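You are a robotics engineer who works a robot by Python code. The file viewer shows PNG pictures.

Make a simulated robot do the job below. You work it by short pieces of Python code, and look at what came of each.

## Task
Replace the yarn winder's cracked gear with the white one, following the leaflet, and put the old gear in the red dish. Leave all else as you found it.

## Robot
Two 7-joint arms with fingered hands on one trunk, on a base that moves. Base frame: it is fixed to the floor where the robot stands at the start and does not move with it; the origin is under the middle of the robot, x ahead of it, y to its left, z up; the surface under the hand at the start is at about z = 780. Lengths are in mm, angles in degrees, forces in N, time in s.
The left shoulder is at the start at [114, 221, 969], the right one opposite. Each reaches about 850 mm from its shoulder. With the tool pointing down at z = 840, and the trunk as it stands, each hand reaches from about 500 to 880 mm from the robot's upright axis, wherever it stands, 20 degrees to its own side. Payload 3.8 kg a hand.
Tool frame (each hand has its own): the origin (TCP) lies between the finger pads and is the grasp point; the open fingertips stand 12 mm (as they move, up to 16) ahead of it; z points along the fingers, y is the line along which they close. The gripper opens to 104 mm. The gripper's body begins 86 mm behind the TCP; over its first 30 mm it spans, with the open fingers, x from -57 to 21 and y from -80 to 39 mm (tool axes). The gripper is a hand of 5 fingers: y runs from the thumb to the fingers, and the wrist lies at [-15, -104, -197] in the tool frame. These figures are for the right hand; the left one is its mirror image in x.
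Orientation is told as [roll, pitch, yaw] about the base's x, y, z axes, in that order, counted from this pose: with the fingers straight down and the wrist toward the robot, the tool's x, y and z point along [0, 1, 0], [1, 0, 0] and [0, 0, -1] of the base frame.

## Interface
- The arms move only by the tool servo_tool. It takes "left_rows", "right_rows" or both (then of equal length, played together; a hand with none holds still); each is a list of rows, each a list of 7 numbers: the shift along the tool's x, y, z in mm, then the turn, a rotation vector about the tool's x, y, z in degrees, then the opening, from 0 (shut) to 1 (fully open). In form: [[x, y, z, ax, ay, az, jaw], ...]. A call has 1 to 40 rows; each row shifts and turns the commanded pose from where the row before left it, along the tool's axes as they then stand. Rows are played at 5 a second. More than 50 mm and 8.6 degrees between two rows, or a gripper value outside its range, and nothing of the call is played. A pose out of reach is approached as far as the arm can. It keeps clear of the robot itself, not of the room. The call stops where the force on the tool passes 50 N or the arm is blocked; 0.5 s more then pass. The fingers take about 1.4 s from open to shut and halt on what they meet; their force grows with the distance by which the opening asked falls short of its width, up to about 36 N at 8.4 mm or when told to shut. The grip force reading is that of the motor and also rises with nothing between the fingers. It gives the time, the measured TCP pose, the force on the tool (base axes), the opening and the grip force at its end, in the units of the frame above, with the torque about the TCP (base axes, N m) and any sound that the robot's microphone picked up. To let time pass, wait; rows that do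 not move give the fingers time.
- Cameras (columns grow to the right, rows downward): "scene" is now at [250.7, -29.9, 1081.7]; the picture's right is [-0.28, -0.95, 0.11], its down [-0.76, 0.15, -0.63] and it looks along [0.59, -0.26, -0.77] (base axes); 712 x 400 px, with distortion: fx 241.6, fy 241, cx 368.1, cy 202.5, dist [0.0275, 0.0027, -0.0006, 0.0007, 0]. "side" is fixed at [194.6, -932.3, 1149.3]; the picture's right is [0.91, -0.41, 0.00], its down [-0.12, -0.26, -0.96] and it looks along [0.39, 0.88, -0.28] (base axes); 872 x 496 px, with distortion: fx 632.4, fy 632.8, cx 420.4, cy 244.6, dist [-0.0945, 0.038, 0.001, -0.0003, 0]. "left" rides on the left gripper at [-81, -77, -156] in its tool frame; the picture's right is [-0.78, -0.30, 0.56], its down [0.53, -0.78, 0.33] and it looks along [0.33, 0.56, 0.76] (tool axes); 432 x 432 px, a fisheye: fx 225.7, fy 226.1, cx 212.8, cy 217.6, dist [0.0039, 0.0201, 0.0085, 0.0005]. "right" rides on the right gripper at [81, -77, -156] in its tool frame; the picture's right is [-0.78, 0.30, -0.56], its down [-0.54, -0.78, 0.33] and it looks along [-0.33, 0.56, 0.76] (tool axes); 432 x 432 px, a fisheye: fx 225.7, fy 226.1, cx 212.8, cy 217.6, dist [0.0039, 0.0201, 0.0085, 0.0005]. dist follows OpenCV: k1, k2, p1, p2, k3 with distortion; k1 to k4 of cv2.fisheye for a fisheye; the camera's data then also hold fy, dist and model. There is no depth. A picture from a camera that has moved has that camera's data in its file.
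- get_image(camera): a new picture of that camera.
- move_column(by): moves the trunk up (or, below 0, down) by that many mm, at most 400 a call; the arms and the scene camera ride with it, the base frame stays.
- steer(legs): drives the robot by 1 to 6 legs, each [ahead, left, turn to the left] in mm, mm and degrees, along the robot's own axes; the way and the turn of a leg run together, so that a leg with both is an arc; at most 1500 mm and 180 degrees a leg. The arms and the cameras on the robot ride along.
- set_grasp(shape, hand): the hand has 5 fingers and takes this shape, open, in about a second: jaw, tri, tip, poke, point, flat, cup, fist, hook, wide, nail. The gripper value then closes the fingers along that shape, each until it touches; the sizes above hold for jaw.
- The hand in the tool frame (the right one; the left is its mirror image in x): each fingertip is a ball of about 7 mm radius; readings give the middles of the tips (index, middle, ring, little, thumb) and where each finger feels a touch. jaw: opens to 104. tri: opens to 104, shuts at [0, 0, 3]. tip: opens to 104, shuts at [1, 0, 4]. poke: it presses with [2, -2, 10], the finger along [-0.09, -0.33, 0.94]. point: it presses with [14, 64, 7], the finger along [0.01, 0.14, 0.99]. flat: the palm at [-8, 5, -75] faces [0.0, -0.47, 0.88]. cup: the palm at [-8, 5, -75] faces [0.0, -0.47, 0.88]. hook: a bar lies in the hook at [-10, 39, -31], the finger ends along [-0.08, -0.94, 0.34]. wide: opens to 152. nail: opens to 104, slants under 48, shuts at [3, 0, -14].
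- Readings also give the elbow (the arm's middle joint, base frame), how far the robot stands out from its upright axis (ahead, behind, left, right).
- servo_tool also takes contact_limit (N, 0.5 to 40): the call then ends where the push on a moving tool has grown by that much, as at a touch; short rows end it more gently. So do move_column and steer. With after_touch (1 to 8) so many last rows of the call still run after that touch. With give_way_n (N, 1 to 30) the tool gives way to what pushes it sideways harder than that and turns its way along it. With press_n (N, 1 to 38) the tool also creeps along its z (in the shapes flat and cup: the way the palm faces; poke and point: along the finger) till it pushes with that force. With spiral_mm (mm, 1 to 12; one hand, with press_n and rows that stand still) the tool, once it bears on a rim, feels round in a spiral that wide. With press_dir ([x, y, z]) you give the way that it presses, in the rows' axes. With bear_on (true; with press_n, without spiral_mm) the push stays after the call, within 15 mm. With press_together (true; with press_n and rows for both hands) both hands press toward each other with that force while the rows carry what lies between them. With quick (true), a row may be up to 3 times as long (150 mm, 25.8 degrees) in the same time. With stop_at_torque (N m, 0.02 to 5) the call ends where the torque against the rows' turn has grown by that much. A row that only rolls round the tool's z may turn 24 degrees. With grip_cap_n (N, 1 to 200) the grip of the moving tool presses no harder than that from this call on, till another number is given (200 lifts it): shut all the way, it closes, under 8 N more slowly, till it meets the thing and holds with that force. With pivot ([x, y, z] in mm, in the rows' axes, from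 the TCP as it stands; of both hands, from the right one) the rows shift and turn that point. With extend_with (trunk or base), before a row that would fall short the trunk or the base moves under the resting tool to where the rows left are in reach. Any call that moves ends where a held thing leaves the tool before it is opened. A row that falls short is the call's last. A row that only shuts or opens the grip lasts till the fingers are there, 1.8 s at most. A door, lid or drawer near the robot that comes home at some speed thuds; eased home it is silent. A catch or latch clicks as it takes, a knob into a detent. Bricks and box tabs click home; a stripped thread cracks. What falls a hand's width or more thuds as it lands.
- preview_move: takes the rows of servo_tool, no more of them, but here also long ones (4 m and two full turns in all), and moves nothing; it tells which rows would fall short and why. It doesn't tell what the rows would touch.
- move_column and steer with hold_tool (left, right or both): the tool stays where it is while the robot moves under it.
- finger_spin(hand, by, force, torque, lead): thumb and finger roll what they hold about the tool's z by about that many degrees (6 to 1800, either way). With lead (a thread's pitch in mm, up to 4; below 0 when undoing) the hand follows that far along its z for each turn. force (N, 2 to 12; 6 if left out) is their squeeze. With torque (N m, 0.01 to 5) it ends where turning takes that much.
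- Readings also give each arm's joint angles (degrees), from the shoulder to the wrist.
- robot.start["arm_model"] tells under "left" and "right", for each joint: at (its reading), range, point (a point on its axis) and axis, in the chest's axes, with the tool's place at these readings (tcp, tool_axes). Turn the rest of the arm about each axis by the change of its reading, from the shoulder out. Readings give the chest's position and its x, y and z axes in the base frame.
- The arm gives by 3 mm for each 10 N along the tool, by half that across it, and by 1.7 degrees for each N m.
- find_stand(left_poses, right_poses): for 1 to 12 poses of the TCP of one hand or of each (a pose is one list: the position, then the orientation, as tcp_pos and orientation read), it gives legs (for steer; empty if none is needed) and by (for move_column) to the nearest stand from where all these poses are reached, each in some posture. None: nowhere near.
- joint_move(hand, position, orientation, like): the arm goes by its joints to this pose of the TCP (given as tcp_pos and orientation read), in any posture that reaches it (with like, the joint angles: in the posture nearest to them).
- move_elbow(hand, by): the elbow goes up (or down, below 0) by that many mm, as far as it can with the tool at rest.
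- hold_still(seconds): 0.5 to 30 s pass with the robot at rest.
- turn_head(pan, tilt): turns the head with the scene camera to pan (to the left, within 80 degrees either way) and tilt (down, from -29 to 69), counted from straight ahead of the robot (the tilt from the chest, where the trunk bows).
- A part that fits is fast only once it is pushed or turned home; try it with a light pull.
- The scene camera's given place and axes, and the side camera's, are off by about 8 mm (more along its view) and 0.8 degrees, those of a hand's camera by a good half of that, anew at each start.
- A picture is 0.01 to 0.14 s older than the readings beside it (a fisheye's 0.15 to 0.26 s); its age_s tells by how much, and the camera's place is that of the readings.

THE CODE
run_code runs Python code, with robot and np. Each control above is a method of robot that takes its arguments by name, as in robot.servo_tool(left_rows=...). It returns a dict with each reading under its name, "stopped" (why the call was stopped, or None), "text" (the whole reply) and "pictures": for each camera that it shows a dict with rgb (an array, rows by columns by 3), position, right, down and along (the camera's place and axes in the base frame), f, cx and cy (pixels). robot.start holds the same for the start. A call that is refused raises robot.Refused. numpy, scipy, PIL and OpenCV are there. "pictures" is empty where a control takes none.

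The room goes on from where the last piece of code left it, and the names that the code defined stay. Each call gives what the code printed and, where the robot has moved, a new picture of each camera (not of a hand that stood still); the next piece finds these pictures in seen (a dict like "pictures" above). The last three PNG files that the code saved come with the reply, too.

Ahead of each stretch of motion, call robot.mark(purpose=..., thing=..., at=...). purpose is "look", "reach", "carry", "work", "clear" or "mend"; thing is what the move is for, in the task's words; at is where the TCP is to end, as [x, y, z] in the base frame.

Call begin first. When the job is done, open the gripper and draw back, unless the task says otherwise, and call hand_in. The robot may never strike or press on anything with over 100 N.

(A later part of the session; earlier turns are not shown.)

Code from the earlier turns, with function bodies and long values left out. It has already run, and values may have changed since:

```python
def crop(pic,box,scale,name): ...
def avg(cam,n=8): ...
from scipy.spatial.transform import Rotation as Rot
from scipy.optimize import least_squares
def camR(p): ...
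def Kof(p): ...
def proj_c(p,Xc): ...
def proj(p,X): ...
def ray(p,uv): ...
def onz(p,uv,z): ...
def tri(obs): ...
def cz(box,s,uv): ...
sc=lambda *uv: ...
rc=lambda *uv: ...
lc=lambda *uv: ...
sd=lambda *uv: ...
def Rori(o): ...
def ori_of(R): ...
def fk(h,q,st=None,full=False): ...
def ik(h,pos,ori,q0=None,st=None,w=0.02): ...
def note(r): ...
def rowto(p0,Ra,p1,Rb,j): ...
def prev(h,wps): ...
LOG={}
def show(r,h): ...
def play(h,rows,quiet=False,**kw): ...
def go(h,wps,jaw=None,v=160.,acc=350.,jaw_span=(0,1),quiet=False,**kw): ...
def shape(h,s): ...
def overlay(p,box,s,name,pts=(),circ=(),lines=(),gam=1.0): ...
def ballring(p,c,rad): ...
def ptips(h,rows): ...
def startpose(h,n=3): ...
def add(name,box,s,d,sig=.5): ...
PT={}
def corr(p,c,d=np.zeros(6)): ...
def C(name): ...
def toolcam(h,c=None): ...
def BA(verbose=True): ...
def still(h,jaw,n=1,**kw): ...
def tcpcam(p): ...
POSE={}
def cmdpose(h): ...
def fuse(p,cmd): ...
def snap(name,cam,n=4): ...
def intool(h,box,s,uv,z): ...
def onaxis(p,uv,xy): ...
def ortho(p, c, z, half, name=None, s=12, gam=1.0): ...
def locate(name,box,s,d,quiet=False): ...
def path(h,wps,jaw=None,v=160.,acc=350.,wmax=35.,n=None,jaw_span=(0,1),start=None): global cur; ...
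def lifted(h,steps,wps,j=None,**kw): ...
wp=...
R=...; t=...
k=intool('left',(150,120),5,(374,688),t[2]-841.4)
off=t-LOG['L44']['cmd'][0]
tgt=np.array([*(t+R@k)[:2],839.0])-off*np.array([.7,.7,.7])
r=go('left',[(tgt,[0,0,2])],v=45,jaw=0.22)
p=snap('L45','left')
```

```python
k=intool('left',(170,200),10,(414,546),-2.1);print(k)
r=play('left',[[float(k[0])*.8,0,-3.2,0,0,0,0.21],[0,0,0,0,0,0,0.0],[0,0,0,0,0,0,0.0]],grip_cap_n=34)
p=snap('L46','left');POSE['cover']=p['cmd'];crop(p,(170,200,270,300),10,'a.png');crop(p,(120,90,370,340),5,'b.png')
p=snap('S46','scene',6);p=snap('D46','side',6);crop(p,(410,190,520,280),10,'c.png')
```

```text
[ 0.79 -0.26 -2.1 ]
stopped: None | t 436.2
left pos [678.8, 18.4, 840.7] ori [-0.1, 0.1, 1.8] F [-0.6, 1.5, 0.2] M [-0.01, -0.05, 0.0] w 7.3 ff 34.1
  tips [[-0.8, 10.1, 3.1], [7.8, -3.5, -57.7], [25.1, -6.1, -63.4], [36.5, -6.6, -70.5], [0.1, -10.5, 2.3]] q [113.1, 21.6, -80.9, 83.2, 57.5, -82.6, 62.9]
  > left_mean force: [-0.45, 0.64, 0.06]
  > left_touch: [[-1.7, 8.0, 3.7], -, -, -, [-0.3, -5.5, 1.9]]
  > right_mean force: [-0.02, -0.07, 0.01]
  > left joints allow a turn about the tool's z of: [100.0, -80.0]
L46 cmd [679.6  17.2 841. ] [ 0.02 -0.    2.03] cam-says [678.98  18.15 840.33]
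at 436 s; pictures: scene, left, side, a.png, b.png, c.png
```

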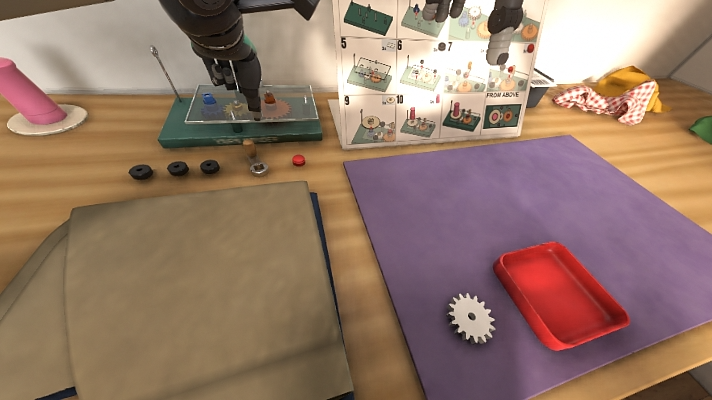

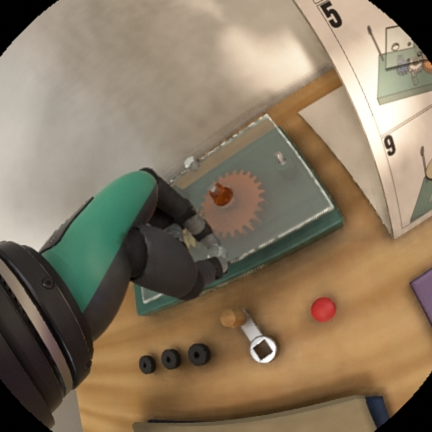

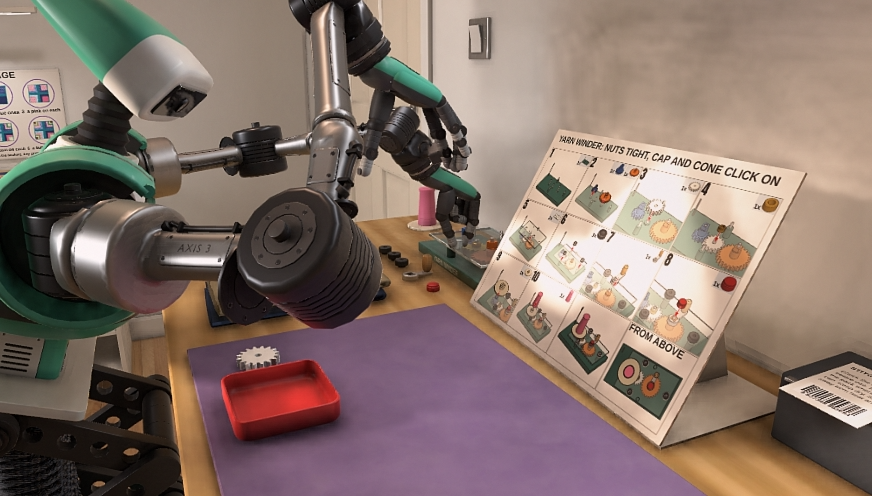

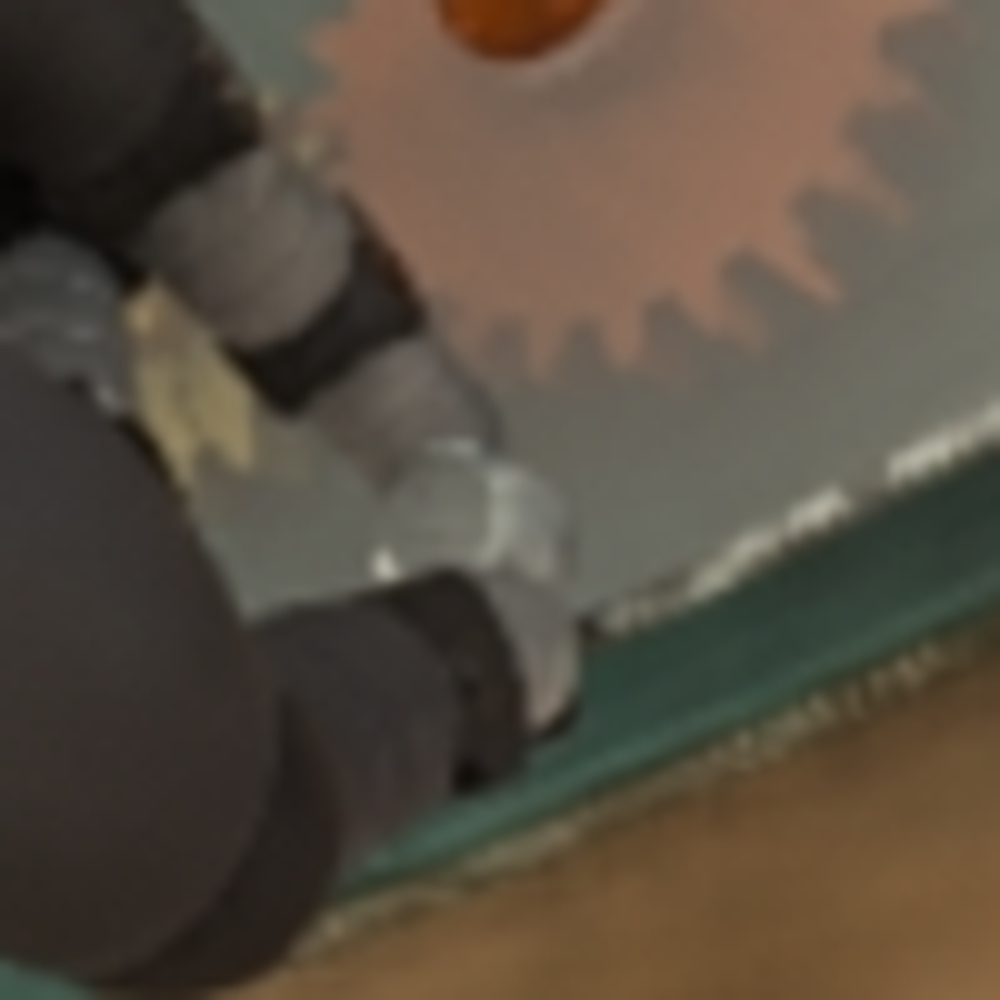

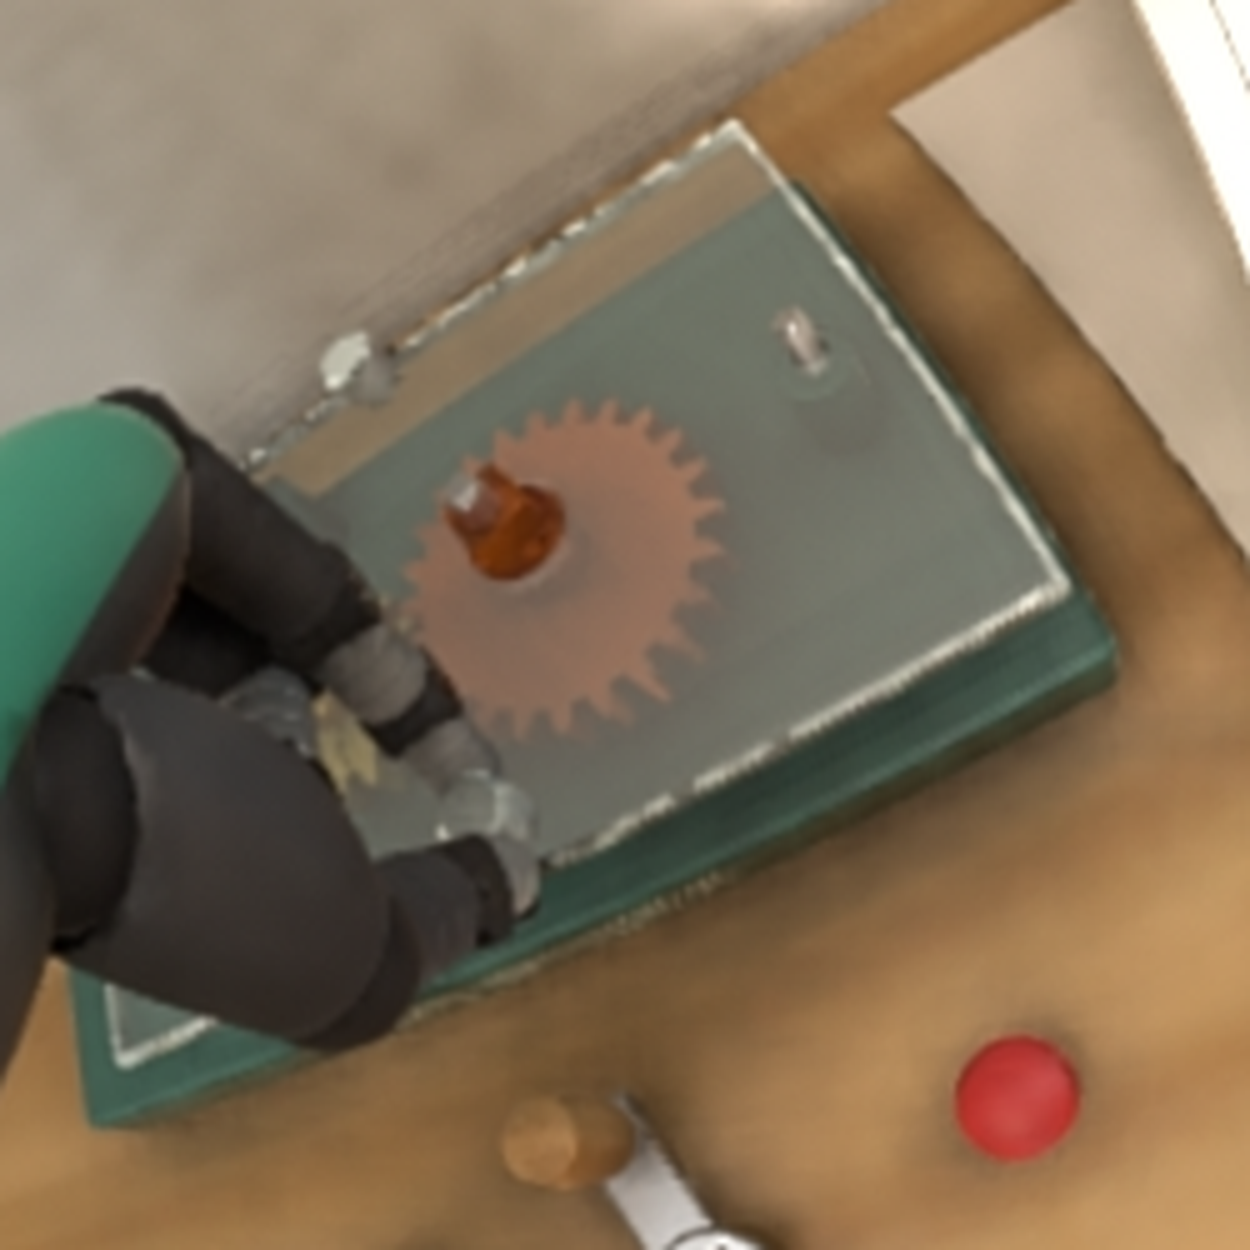

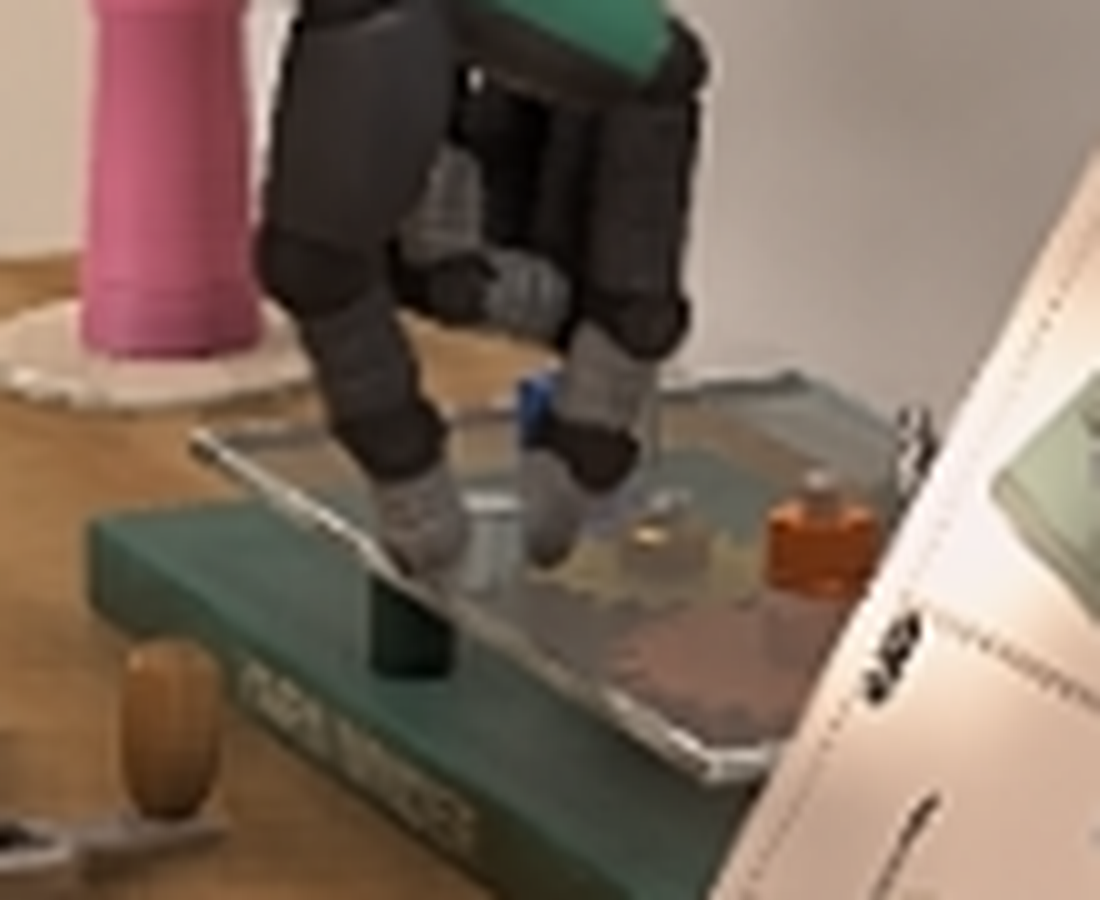

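```python
robot.mark(purpose='carry',thing='clear cover',at=[600,300,885])
r=play('left',[[0,0,-1,0,0,0,0]]+[[0,0,-2.25,0,0,0,0]]*4,contact_limit=8)
p=snap('L47','left');crop(p,(120,90,370,340),5,'b.png')
p=snap('S47','scene',6);crop(p,(170,60,340,150),8,'a.png');p=snap('D47','side',6);crop(p,(410,190,520,280),10,'c.png')
```

```text
stopped: None | t 437.5
left pos [680.9, 17.4, 849.2] ori [0.0, 0.3, 1.9] F [-0.4, 4.2, -1.6] M [0.07, -0.02, 0.06] w 7.7 ff 34.3
  tips [[-0.5, 11.6, 3.8], [8.1, -2.3, -58.1], [25.6, -5.0, -65.9], [36.3, -4.8, -70.8], [-0.2, -9.3, 0.9]] q [113.7, 21.0, -80.4, 82.5, 58.1, -83.4, 62.3]
  > left_touch: [[-1.0, 8.8, 4.3], -, -, -, [-1.1, -5.5, 2.4]]
  > left joints allow a turn about the tool's z of: [100.0, -80.0]
L47 cmd [679.6  17.2 850. ] [ 0.03 -0.    2.04] cam-says [679.07  18.36 848.77]
at 438 s; pictures: scene, left, side, b.png, a.png, c.png
```

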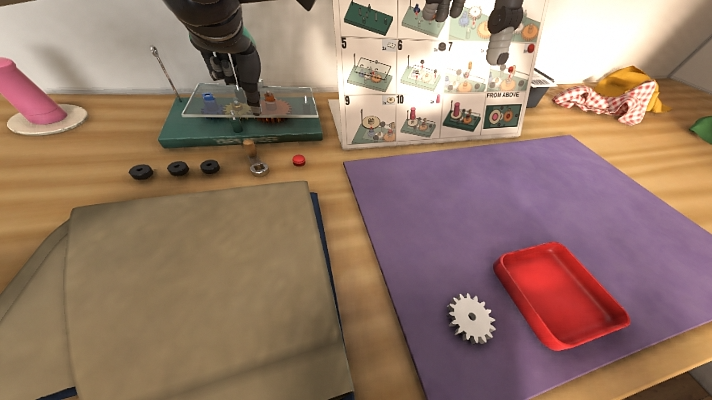

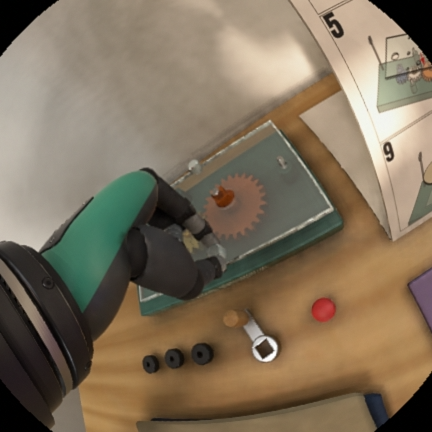

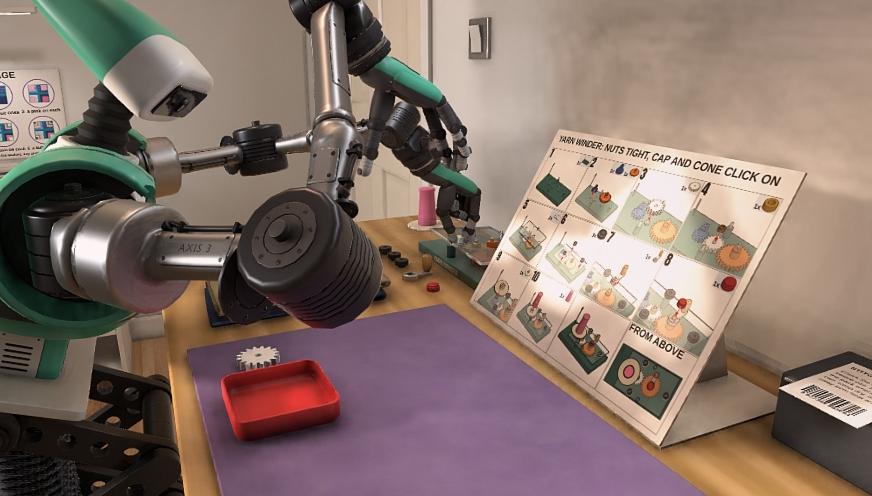

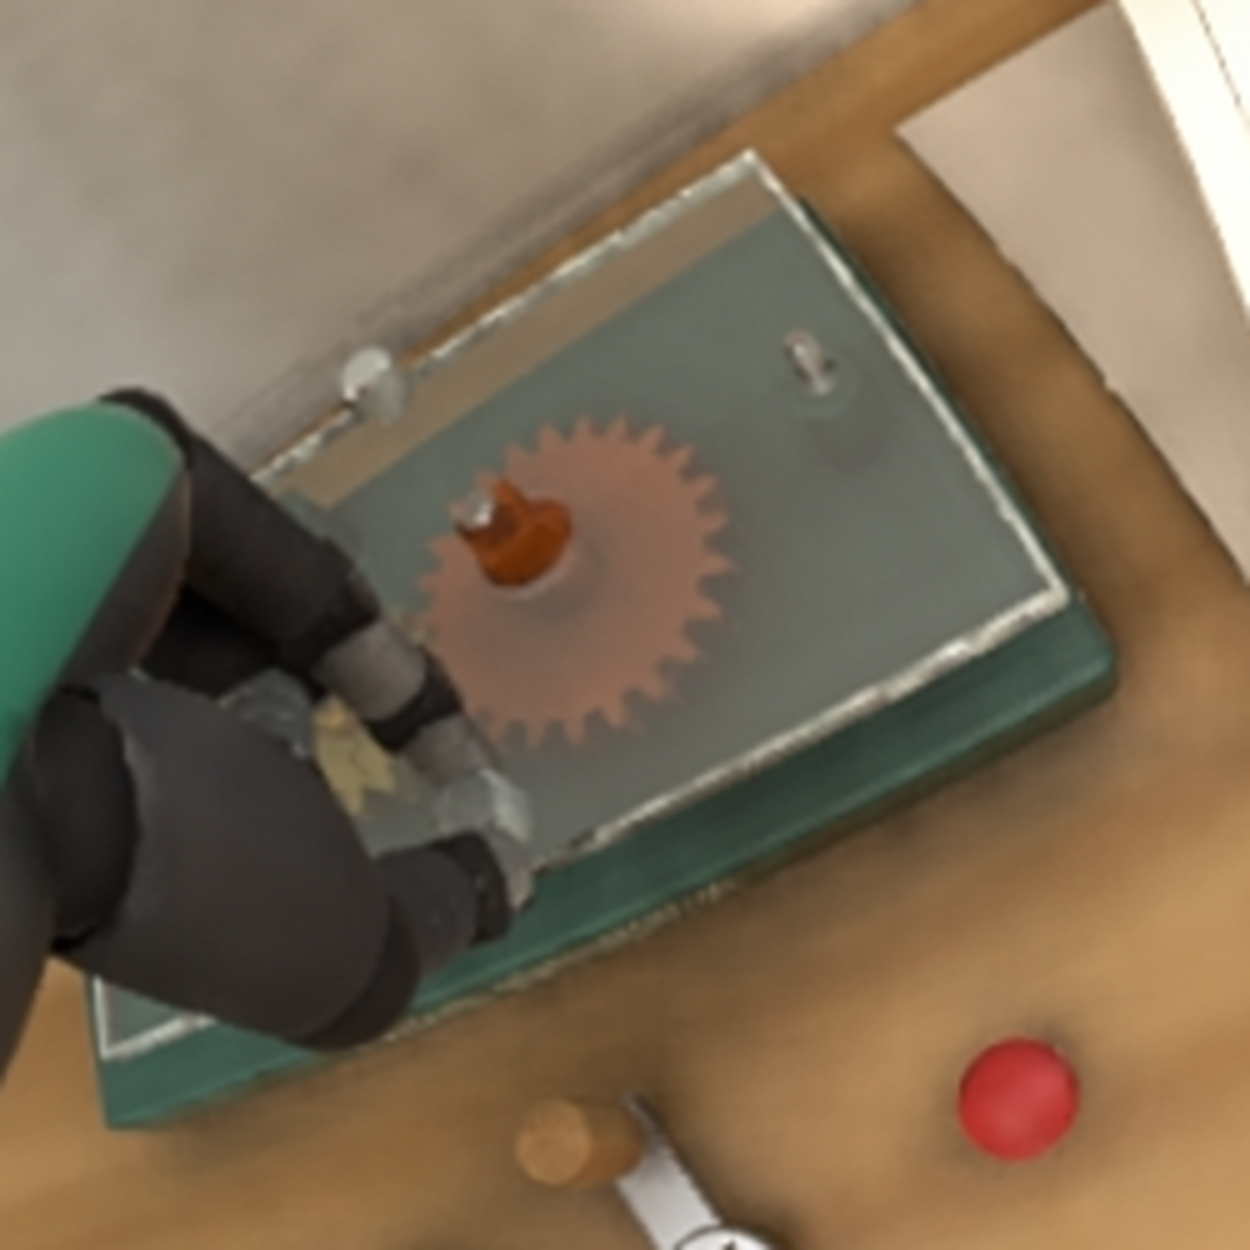

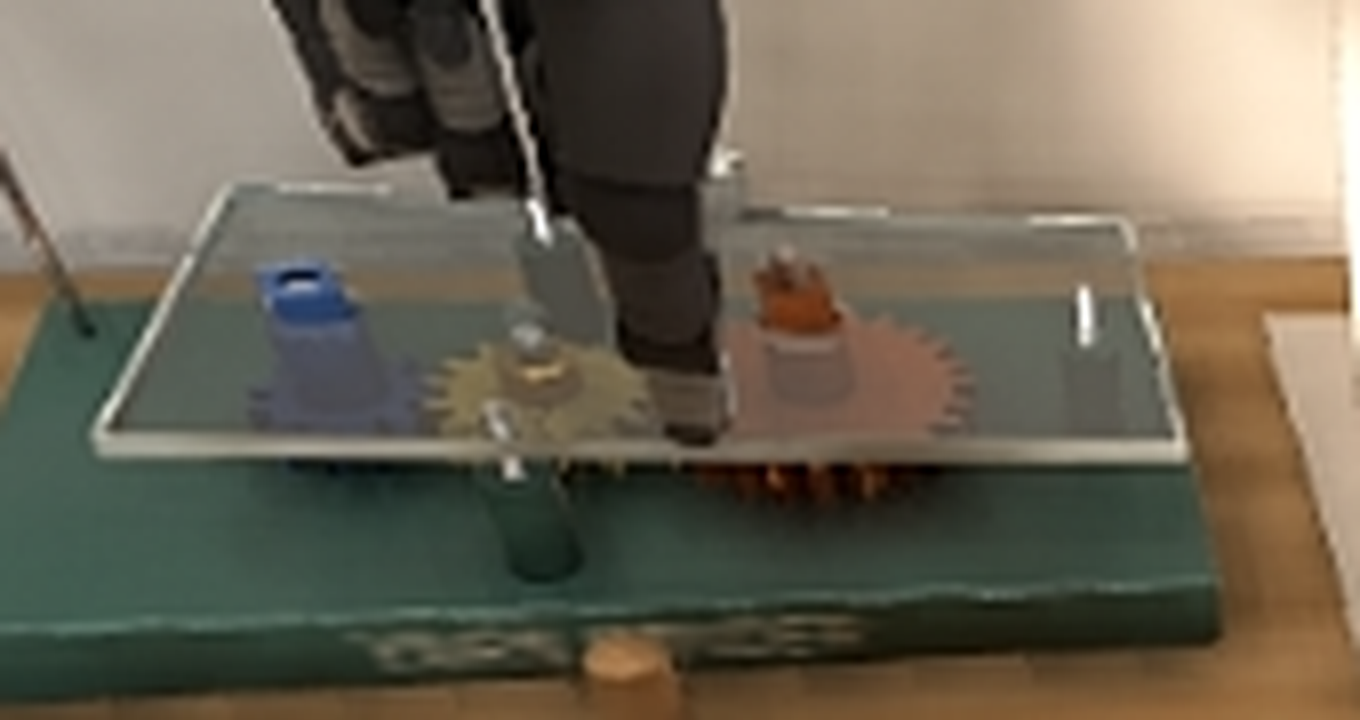

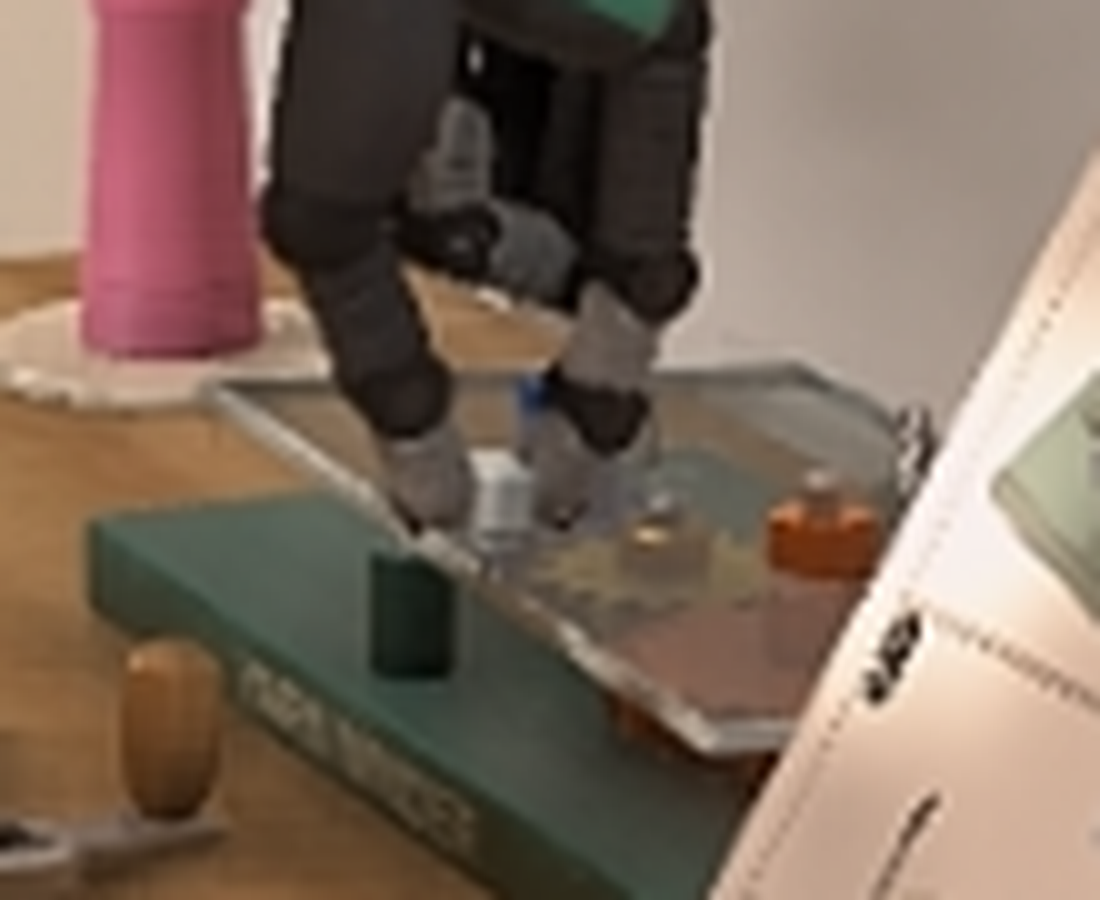

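```python
COV={k:PT[k].copy() for k in ['covFL','covFR','covBR','covBL','knobB','knobF']};K0=np.array([679.6,17.6,836.])
def coverpose(obs,x0=None):
    def f(x):
        R=Rot.from_euler('xyz',x[3:],degrees=True).as_matrix();res=[]
        for name,box,s,d in obs:
            for k,uv in d.items(): res+=list(proj(C(name),K0+x[:3]+R@(COV[k]-K0))[0]-cz(box,s,uv))
        return np.array(res)
    r=least_squares(f,np.zeros(6) if x0 is None else x0);print('knob',K0+r.x[:3],'rpy',r.x[3:],'res',r.fun.round(1));return r.x
locate('L46',(120,90),5,dict(stand=(889,110),pinO=(465,496),studR=(789,321),baseFR=(1113,649),baseFL=(93,1122)))
x46=coverpose([('L46',(120,90),5,dict(covFR=(1068,586),covBR=(735,124),covFL=(122,1063),knobB=(346,359),knobF=(469,811)))])
locate('L47',(120,90),5,dict(stand=(897,129),pinO=(479,511),studR=(799,343),baseFR=(1111,656),baseFL=(110,1123)))
locate('S47',(170,60),8,dict(stand=(1266,316),studR=(1083,290),pinBlue=(295,279),pinI=(526,334),studF=(496,406),baseFR=(1218,582)))
x47=coverpose([('L47',(120,90),5,dict(covFR=(1066,596),covBR=(751,155),covFL=(104,1057),knobB=(366,372),knobF=(465,808))),('S47',(170,60),8,dict(covFL=(97,433),covFR=(1183,441),covBR=(1126,221),covBL=(231,187)))])
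```

```text
L46 shift [-0.5   0.6   0.81  0.03  0.05 -0.01] res px [ 0.6  0.4 -0.5 -0.5 -0.5 -0.6  0.1  0.6  0.3  0.4]
  true TCP [678.63  18.41 841.55] [-0.03  0.14  1.88]  minus cmd [-0.97  1.21  0.55]
knob [678.76  16.34 838.05] rpy [0.14 0.87 0.38] res [-0.4 -0.2  0.2 -0.2 -0.2 -0.   0.1  0.   0.3  0.4]
L47 shift [-1.42  0.49 -0.65 -0.03  0.09 -0.03] res px [-0.  -0.   0.3 -0.4 -0.6 -0.8  0.1  1.6  0.7  0. ]
  true TCP [678.18  17.91 848.67] [-0.    0.29  1.9 ]  minus cmd [-1.42  0.71 -1.33]
S47 shift [ 0.03  0.09 -0.13 -0.01  0.02 -0.  ] res px [-0.2  0.3  0.1 -0.9  0.6 -0.   0.2  0.1 -0.7  0.3 -0.2  0.3]
knob [679.08  16.39 845.82] rpy [1.74 4.79 0.01] res [-0.3 -0.2  0.8 -0.  -0.   0.1  0.  -0.1 -0.1 -0.1 -0.4  0.5  0.4  0.2  0.2 -0.2 -0.7  0.1]
at 438 s; pictures: none, as the robot has not moved
```

```python
r=go('left',[([679.8,18.2,851],[0,-7,2])],v=25,acc=100,contact_limit=8)
r=robot.hold_still(seconds=0.5);print(r['left_mean force'],r['left_moment']) if 'left_mean force' in r else print(r['text'])
note(r)
p=snap('L48','left');crop(p,(120,90,370,340),5,'b.png')
p=snap('S48','scene',6);crop(p,(170,60,340,150),8,'a.png');p=snap('D48','side',6);crop(p,(410,190,520,280),10,'c.png')
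```

```text
stopped: None | t 438.7
left pos [678.9, 18.4, 849.5] ori [0.1, -6.7, 1.8] F [-1.9, 1.8, -1.7] M [0.02, 0.12, 0.03] w 7.8 ff 34.4
  tips [[-0.5, 11.6, 3.8], [8.1, -2.3, -58.1], [25.6, -5.0, -65.9], [36.3, -4.8, -70.8], [-0.2, -9.3, 0.9]] q [114.2, 23.9, -83.0, 89.6, 51.9, -81.1, 68.1]
  > left_touch: [[-1.1, 8.4, 3.7], -, -, -, [-0.8, -5.4, 1.3]]
  > left joints allow a turn about the tool's z of: [120.0, -90.0]
[-1.92, 0.99, -1.44] [0.01, 0.11, 0.0]
L48 cmd [679.8   18.35 851.2 ] [-0.02 -7.02  1.98] cam-says [678.95  17.04 850.71]
at 439 s; pictures: scene, left, side, b.png, a.png, c.png
```

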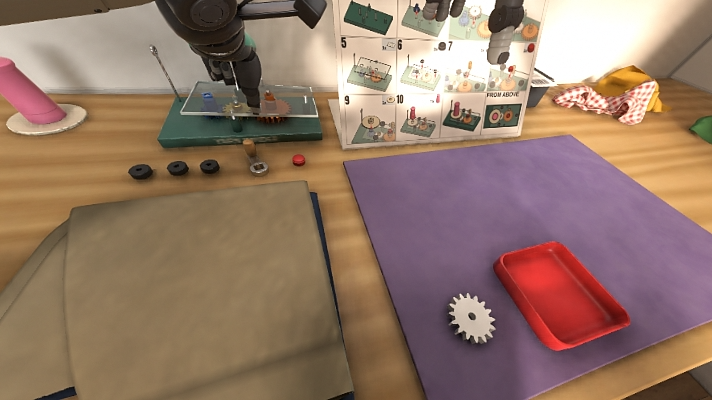

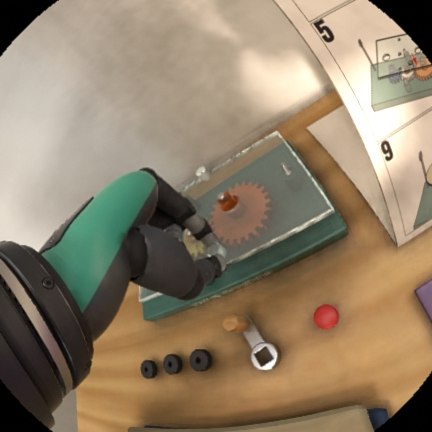

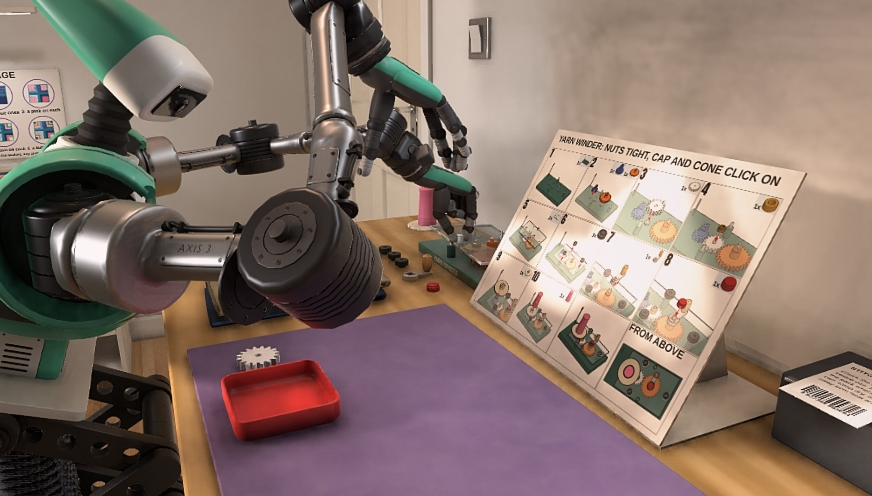

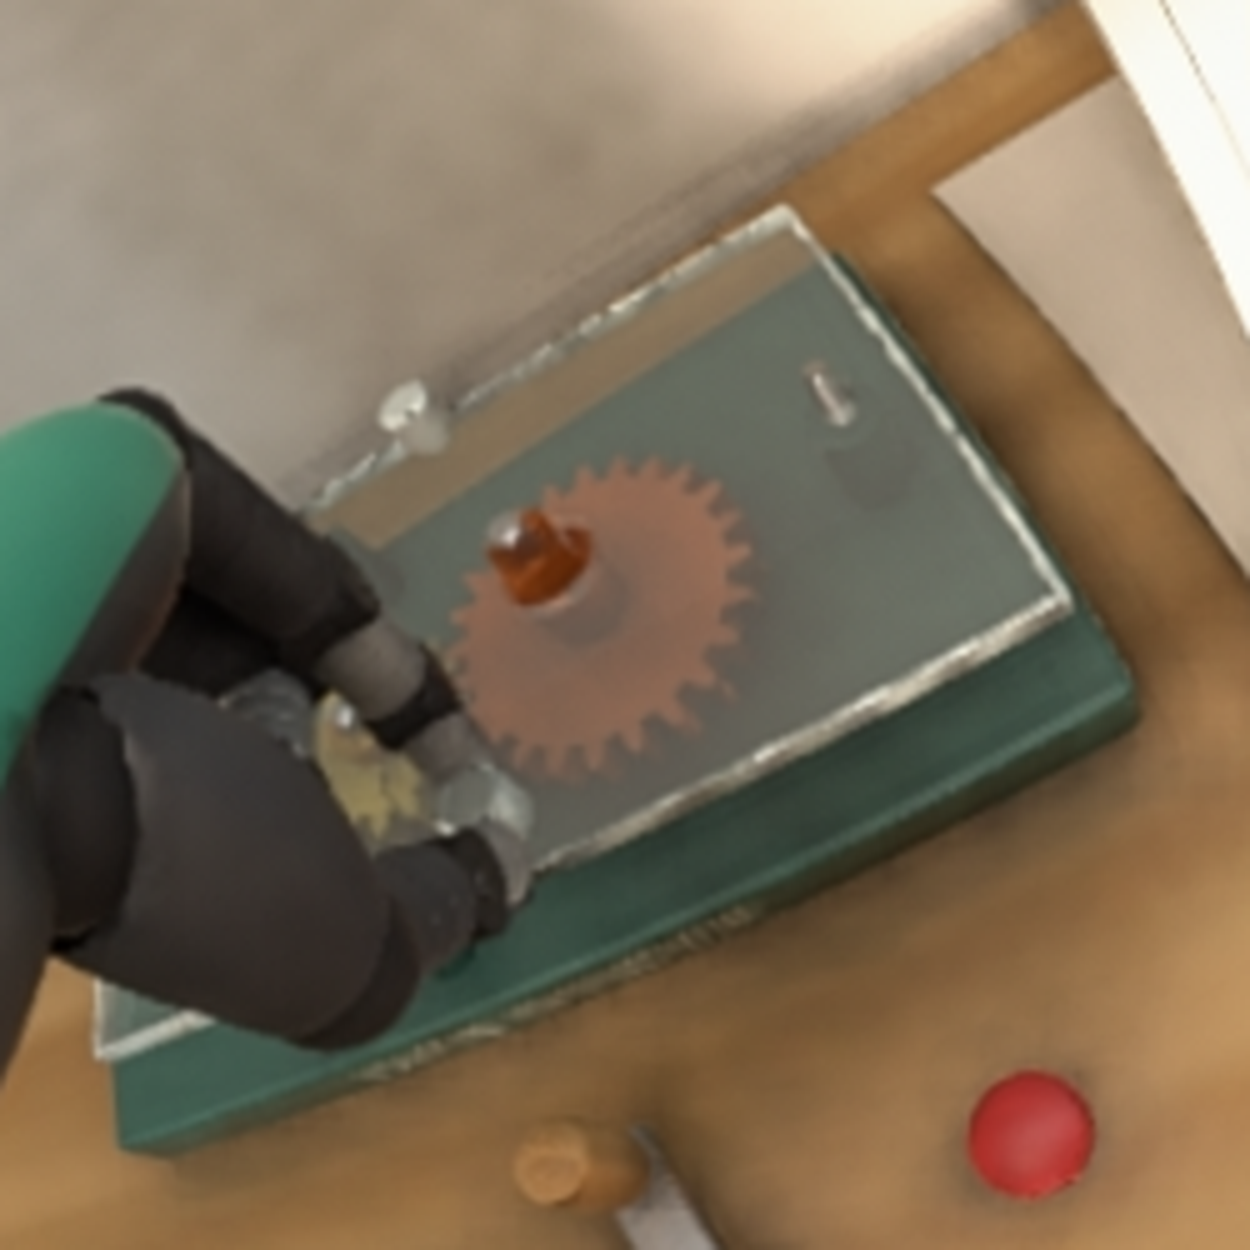

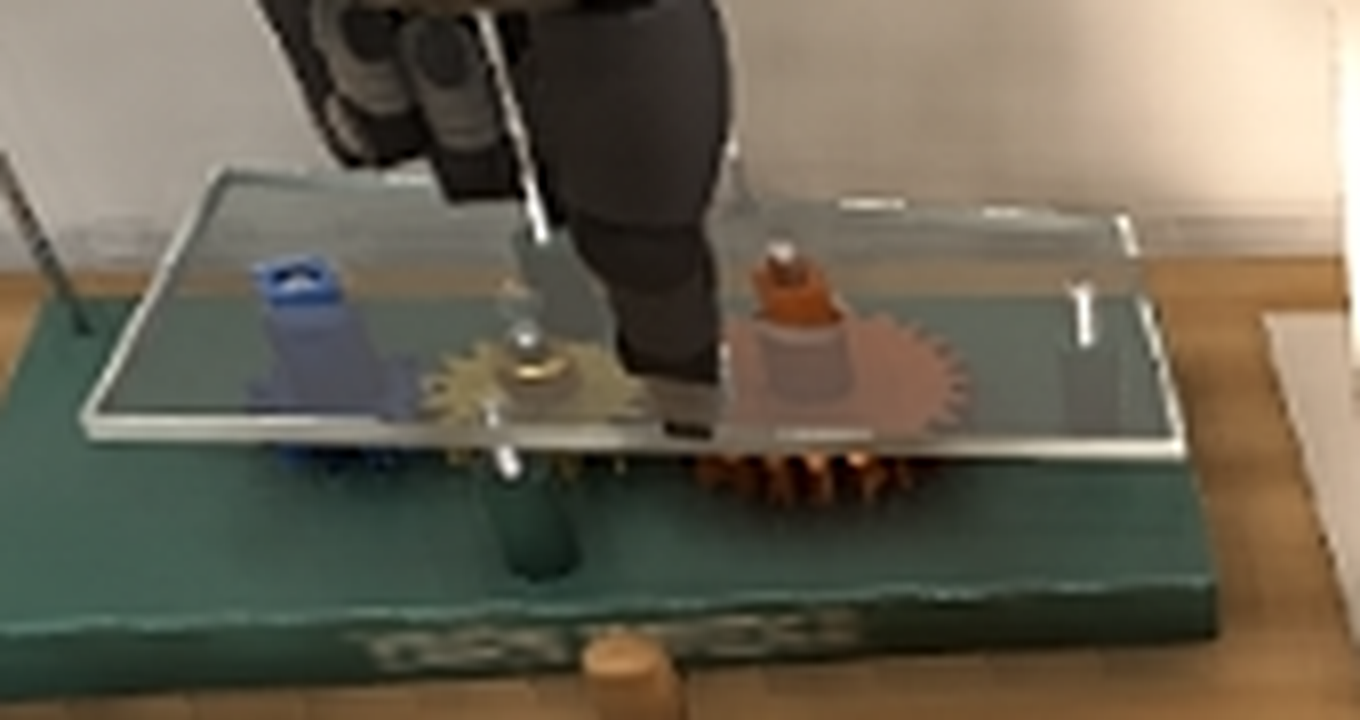

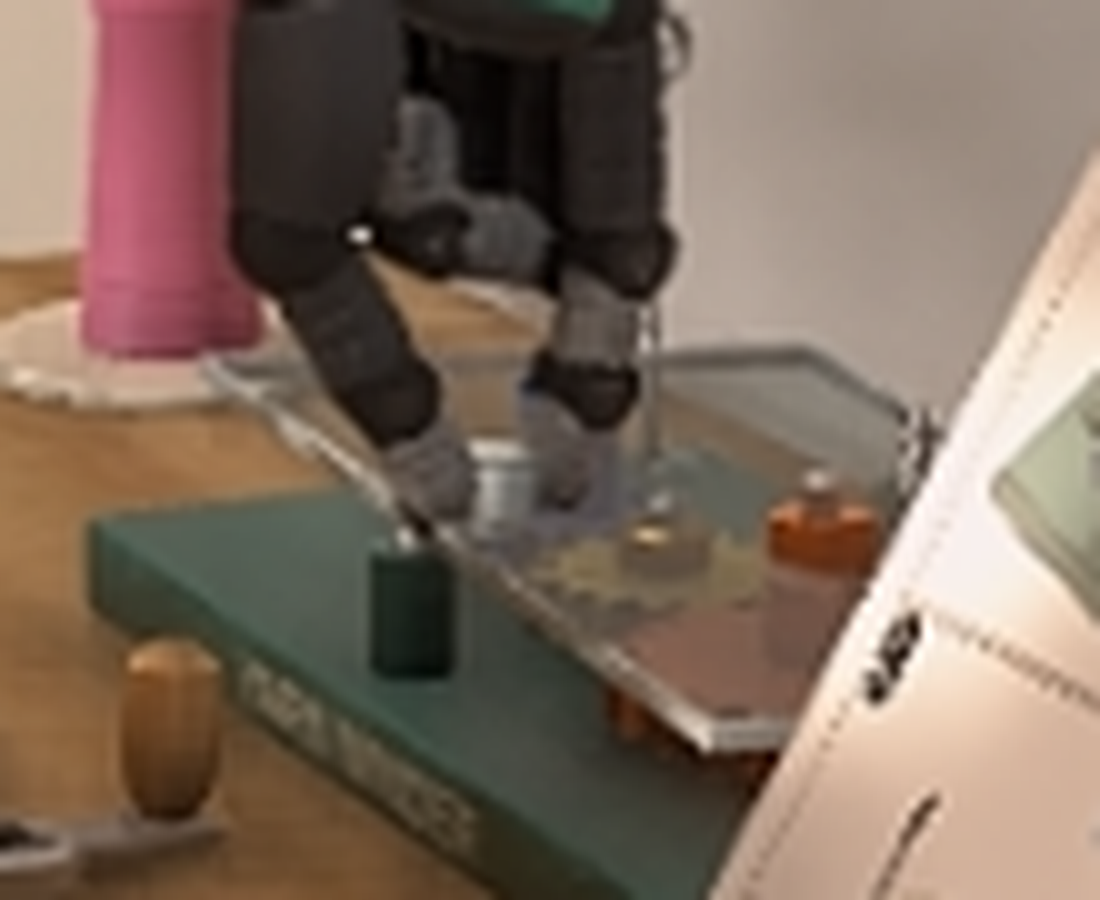

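```python
locate('L48',(120,90),5,dict(stand=(932,189),pinO=(507,537),studR=(817,371),baseFR=(1133,684),baseFL=(122,1146),pinI=(343,714)),True)
locate('S48',(170,60),8,dict(stand=(1263,314),studR=(1081,289),pinBlue=(293,277),pinI=(524,333),pinO=(779,249),baseFR=(1216,580)),True)
x48=coverpose([('L48',(120,90),5,dict(covFR=(1068,599),covBR=(786,210),covFL=(99,1053),knobB=(402,405),knobF=(467,800))),('S48',(170,60),8,dict(covFL=(86,417),covFR=(1181,440),covBR=(1123,217),covBL=(222,172)))])
r=go('left',[([679.2,18.6,854],[-2.5,-11.5,2])],v=25,acc=100,contact_limit=8)
r=robot.hold_still(seconds=0.5);print(r['left_mean force'],r['left_moment']);note(r)
p=snap('L49','left');crop(p,(120,90,370,340),5,'b.png')
p=snap('S49','scene',6);crop(p,(170,60,340,150),8,'a.png');p=snap('D49','side',6);crop(p,(410,190,520,280),10,'c.png')
```

```text
knob [681.03  16.44 846.73] rpy [ 2.75  4.92 -0.01] res [-0.3 -0.1  0.2 -0.5  0.3  0.3  0.9 -0.2 -0.  -0.1 -0.5 -0.1 -0.   0.   0.   0.2 -0.7 -0.1]
stopped: None | t 440.1
left pos [677.7, 17.7, 852.9] ori [-2.7, -11.1, 2.3] F [-2.2, 1.5, -0.8] M [-0.03, 0.18, -0.02] w 8.2 ff 33.8
  tips [[-1.6, 12.8, 4.4], [8.1, -2.3, -58.1], [25.6, -5.0, -65.9], [36.3, -4.8, -70.8], [-0.2, -9.3, 0.9]] q [113.1, 26.7, -82.9, 94.5, 47.5, -78.8, 72.3]
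  > left_touch: [[-1.3, 9.1, 2.4], -, -, -, [-0.8, -4.9, 2.8]]
  > left joints allow a turn about the tool's z of: [130.0, -100.0]
[-2.77, 1.98, -1.93] [0.04, 0.21, -0.02]
L49 cmd [679.15  18.5  854.1 ] [ -2.5  -11.49   2.  ] cam-says [677.16  17.73 851.93]
at 441 s; pictures: scene, left, side, b.png, a.png, c.png
```

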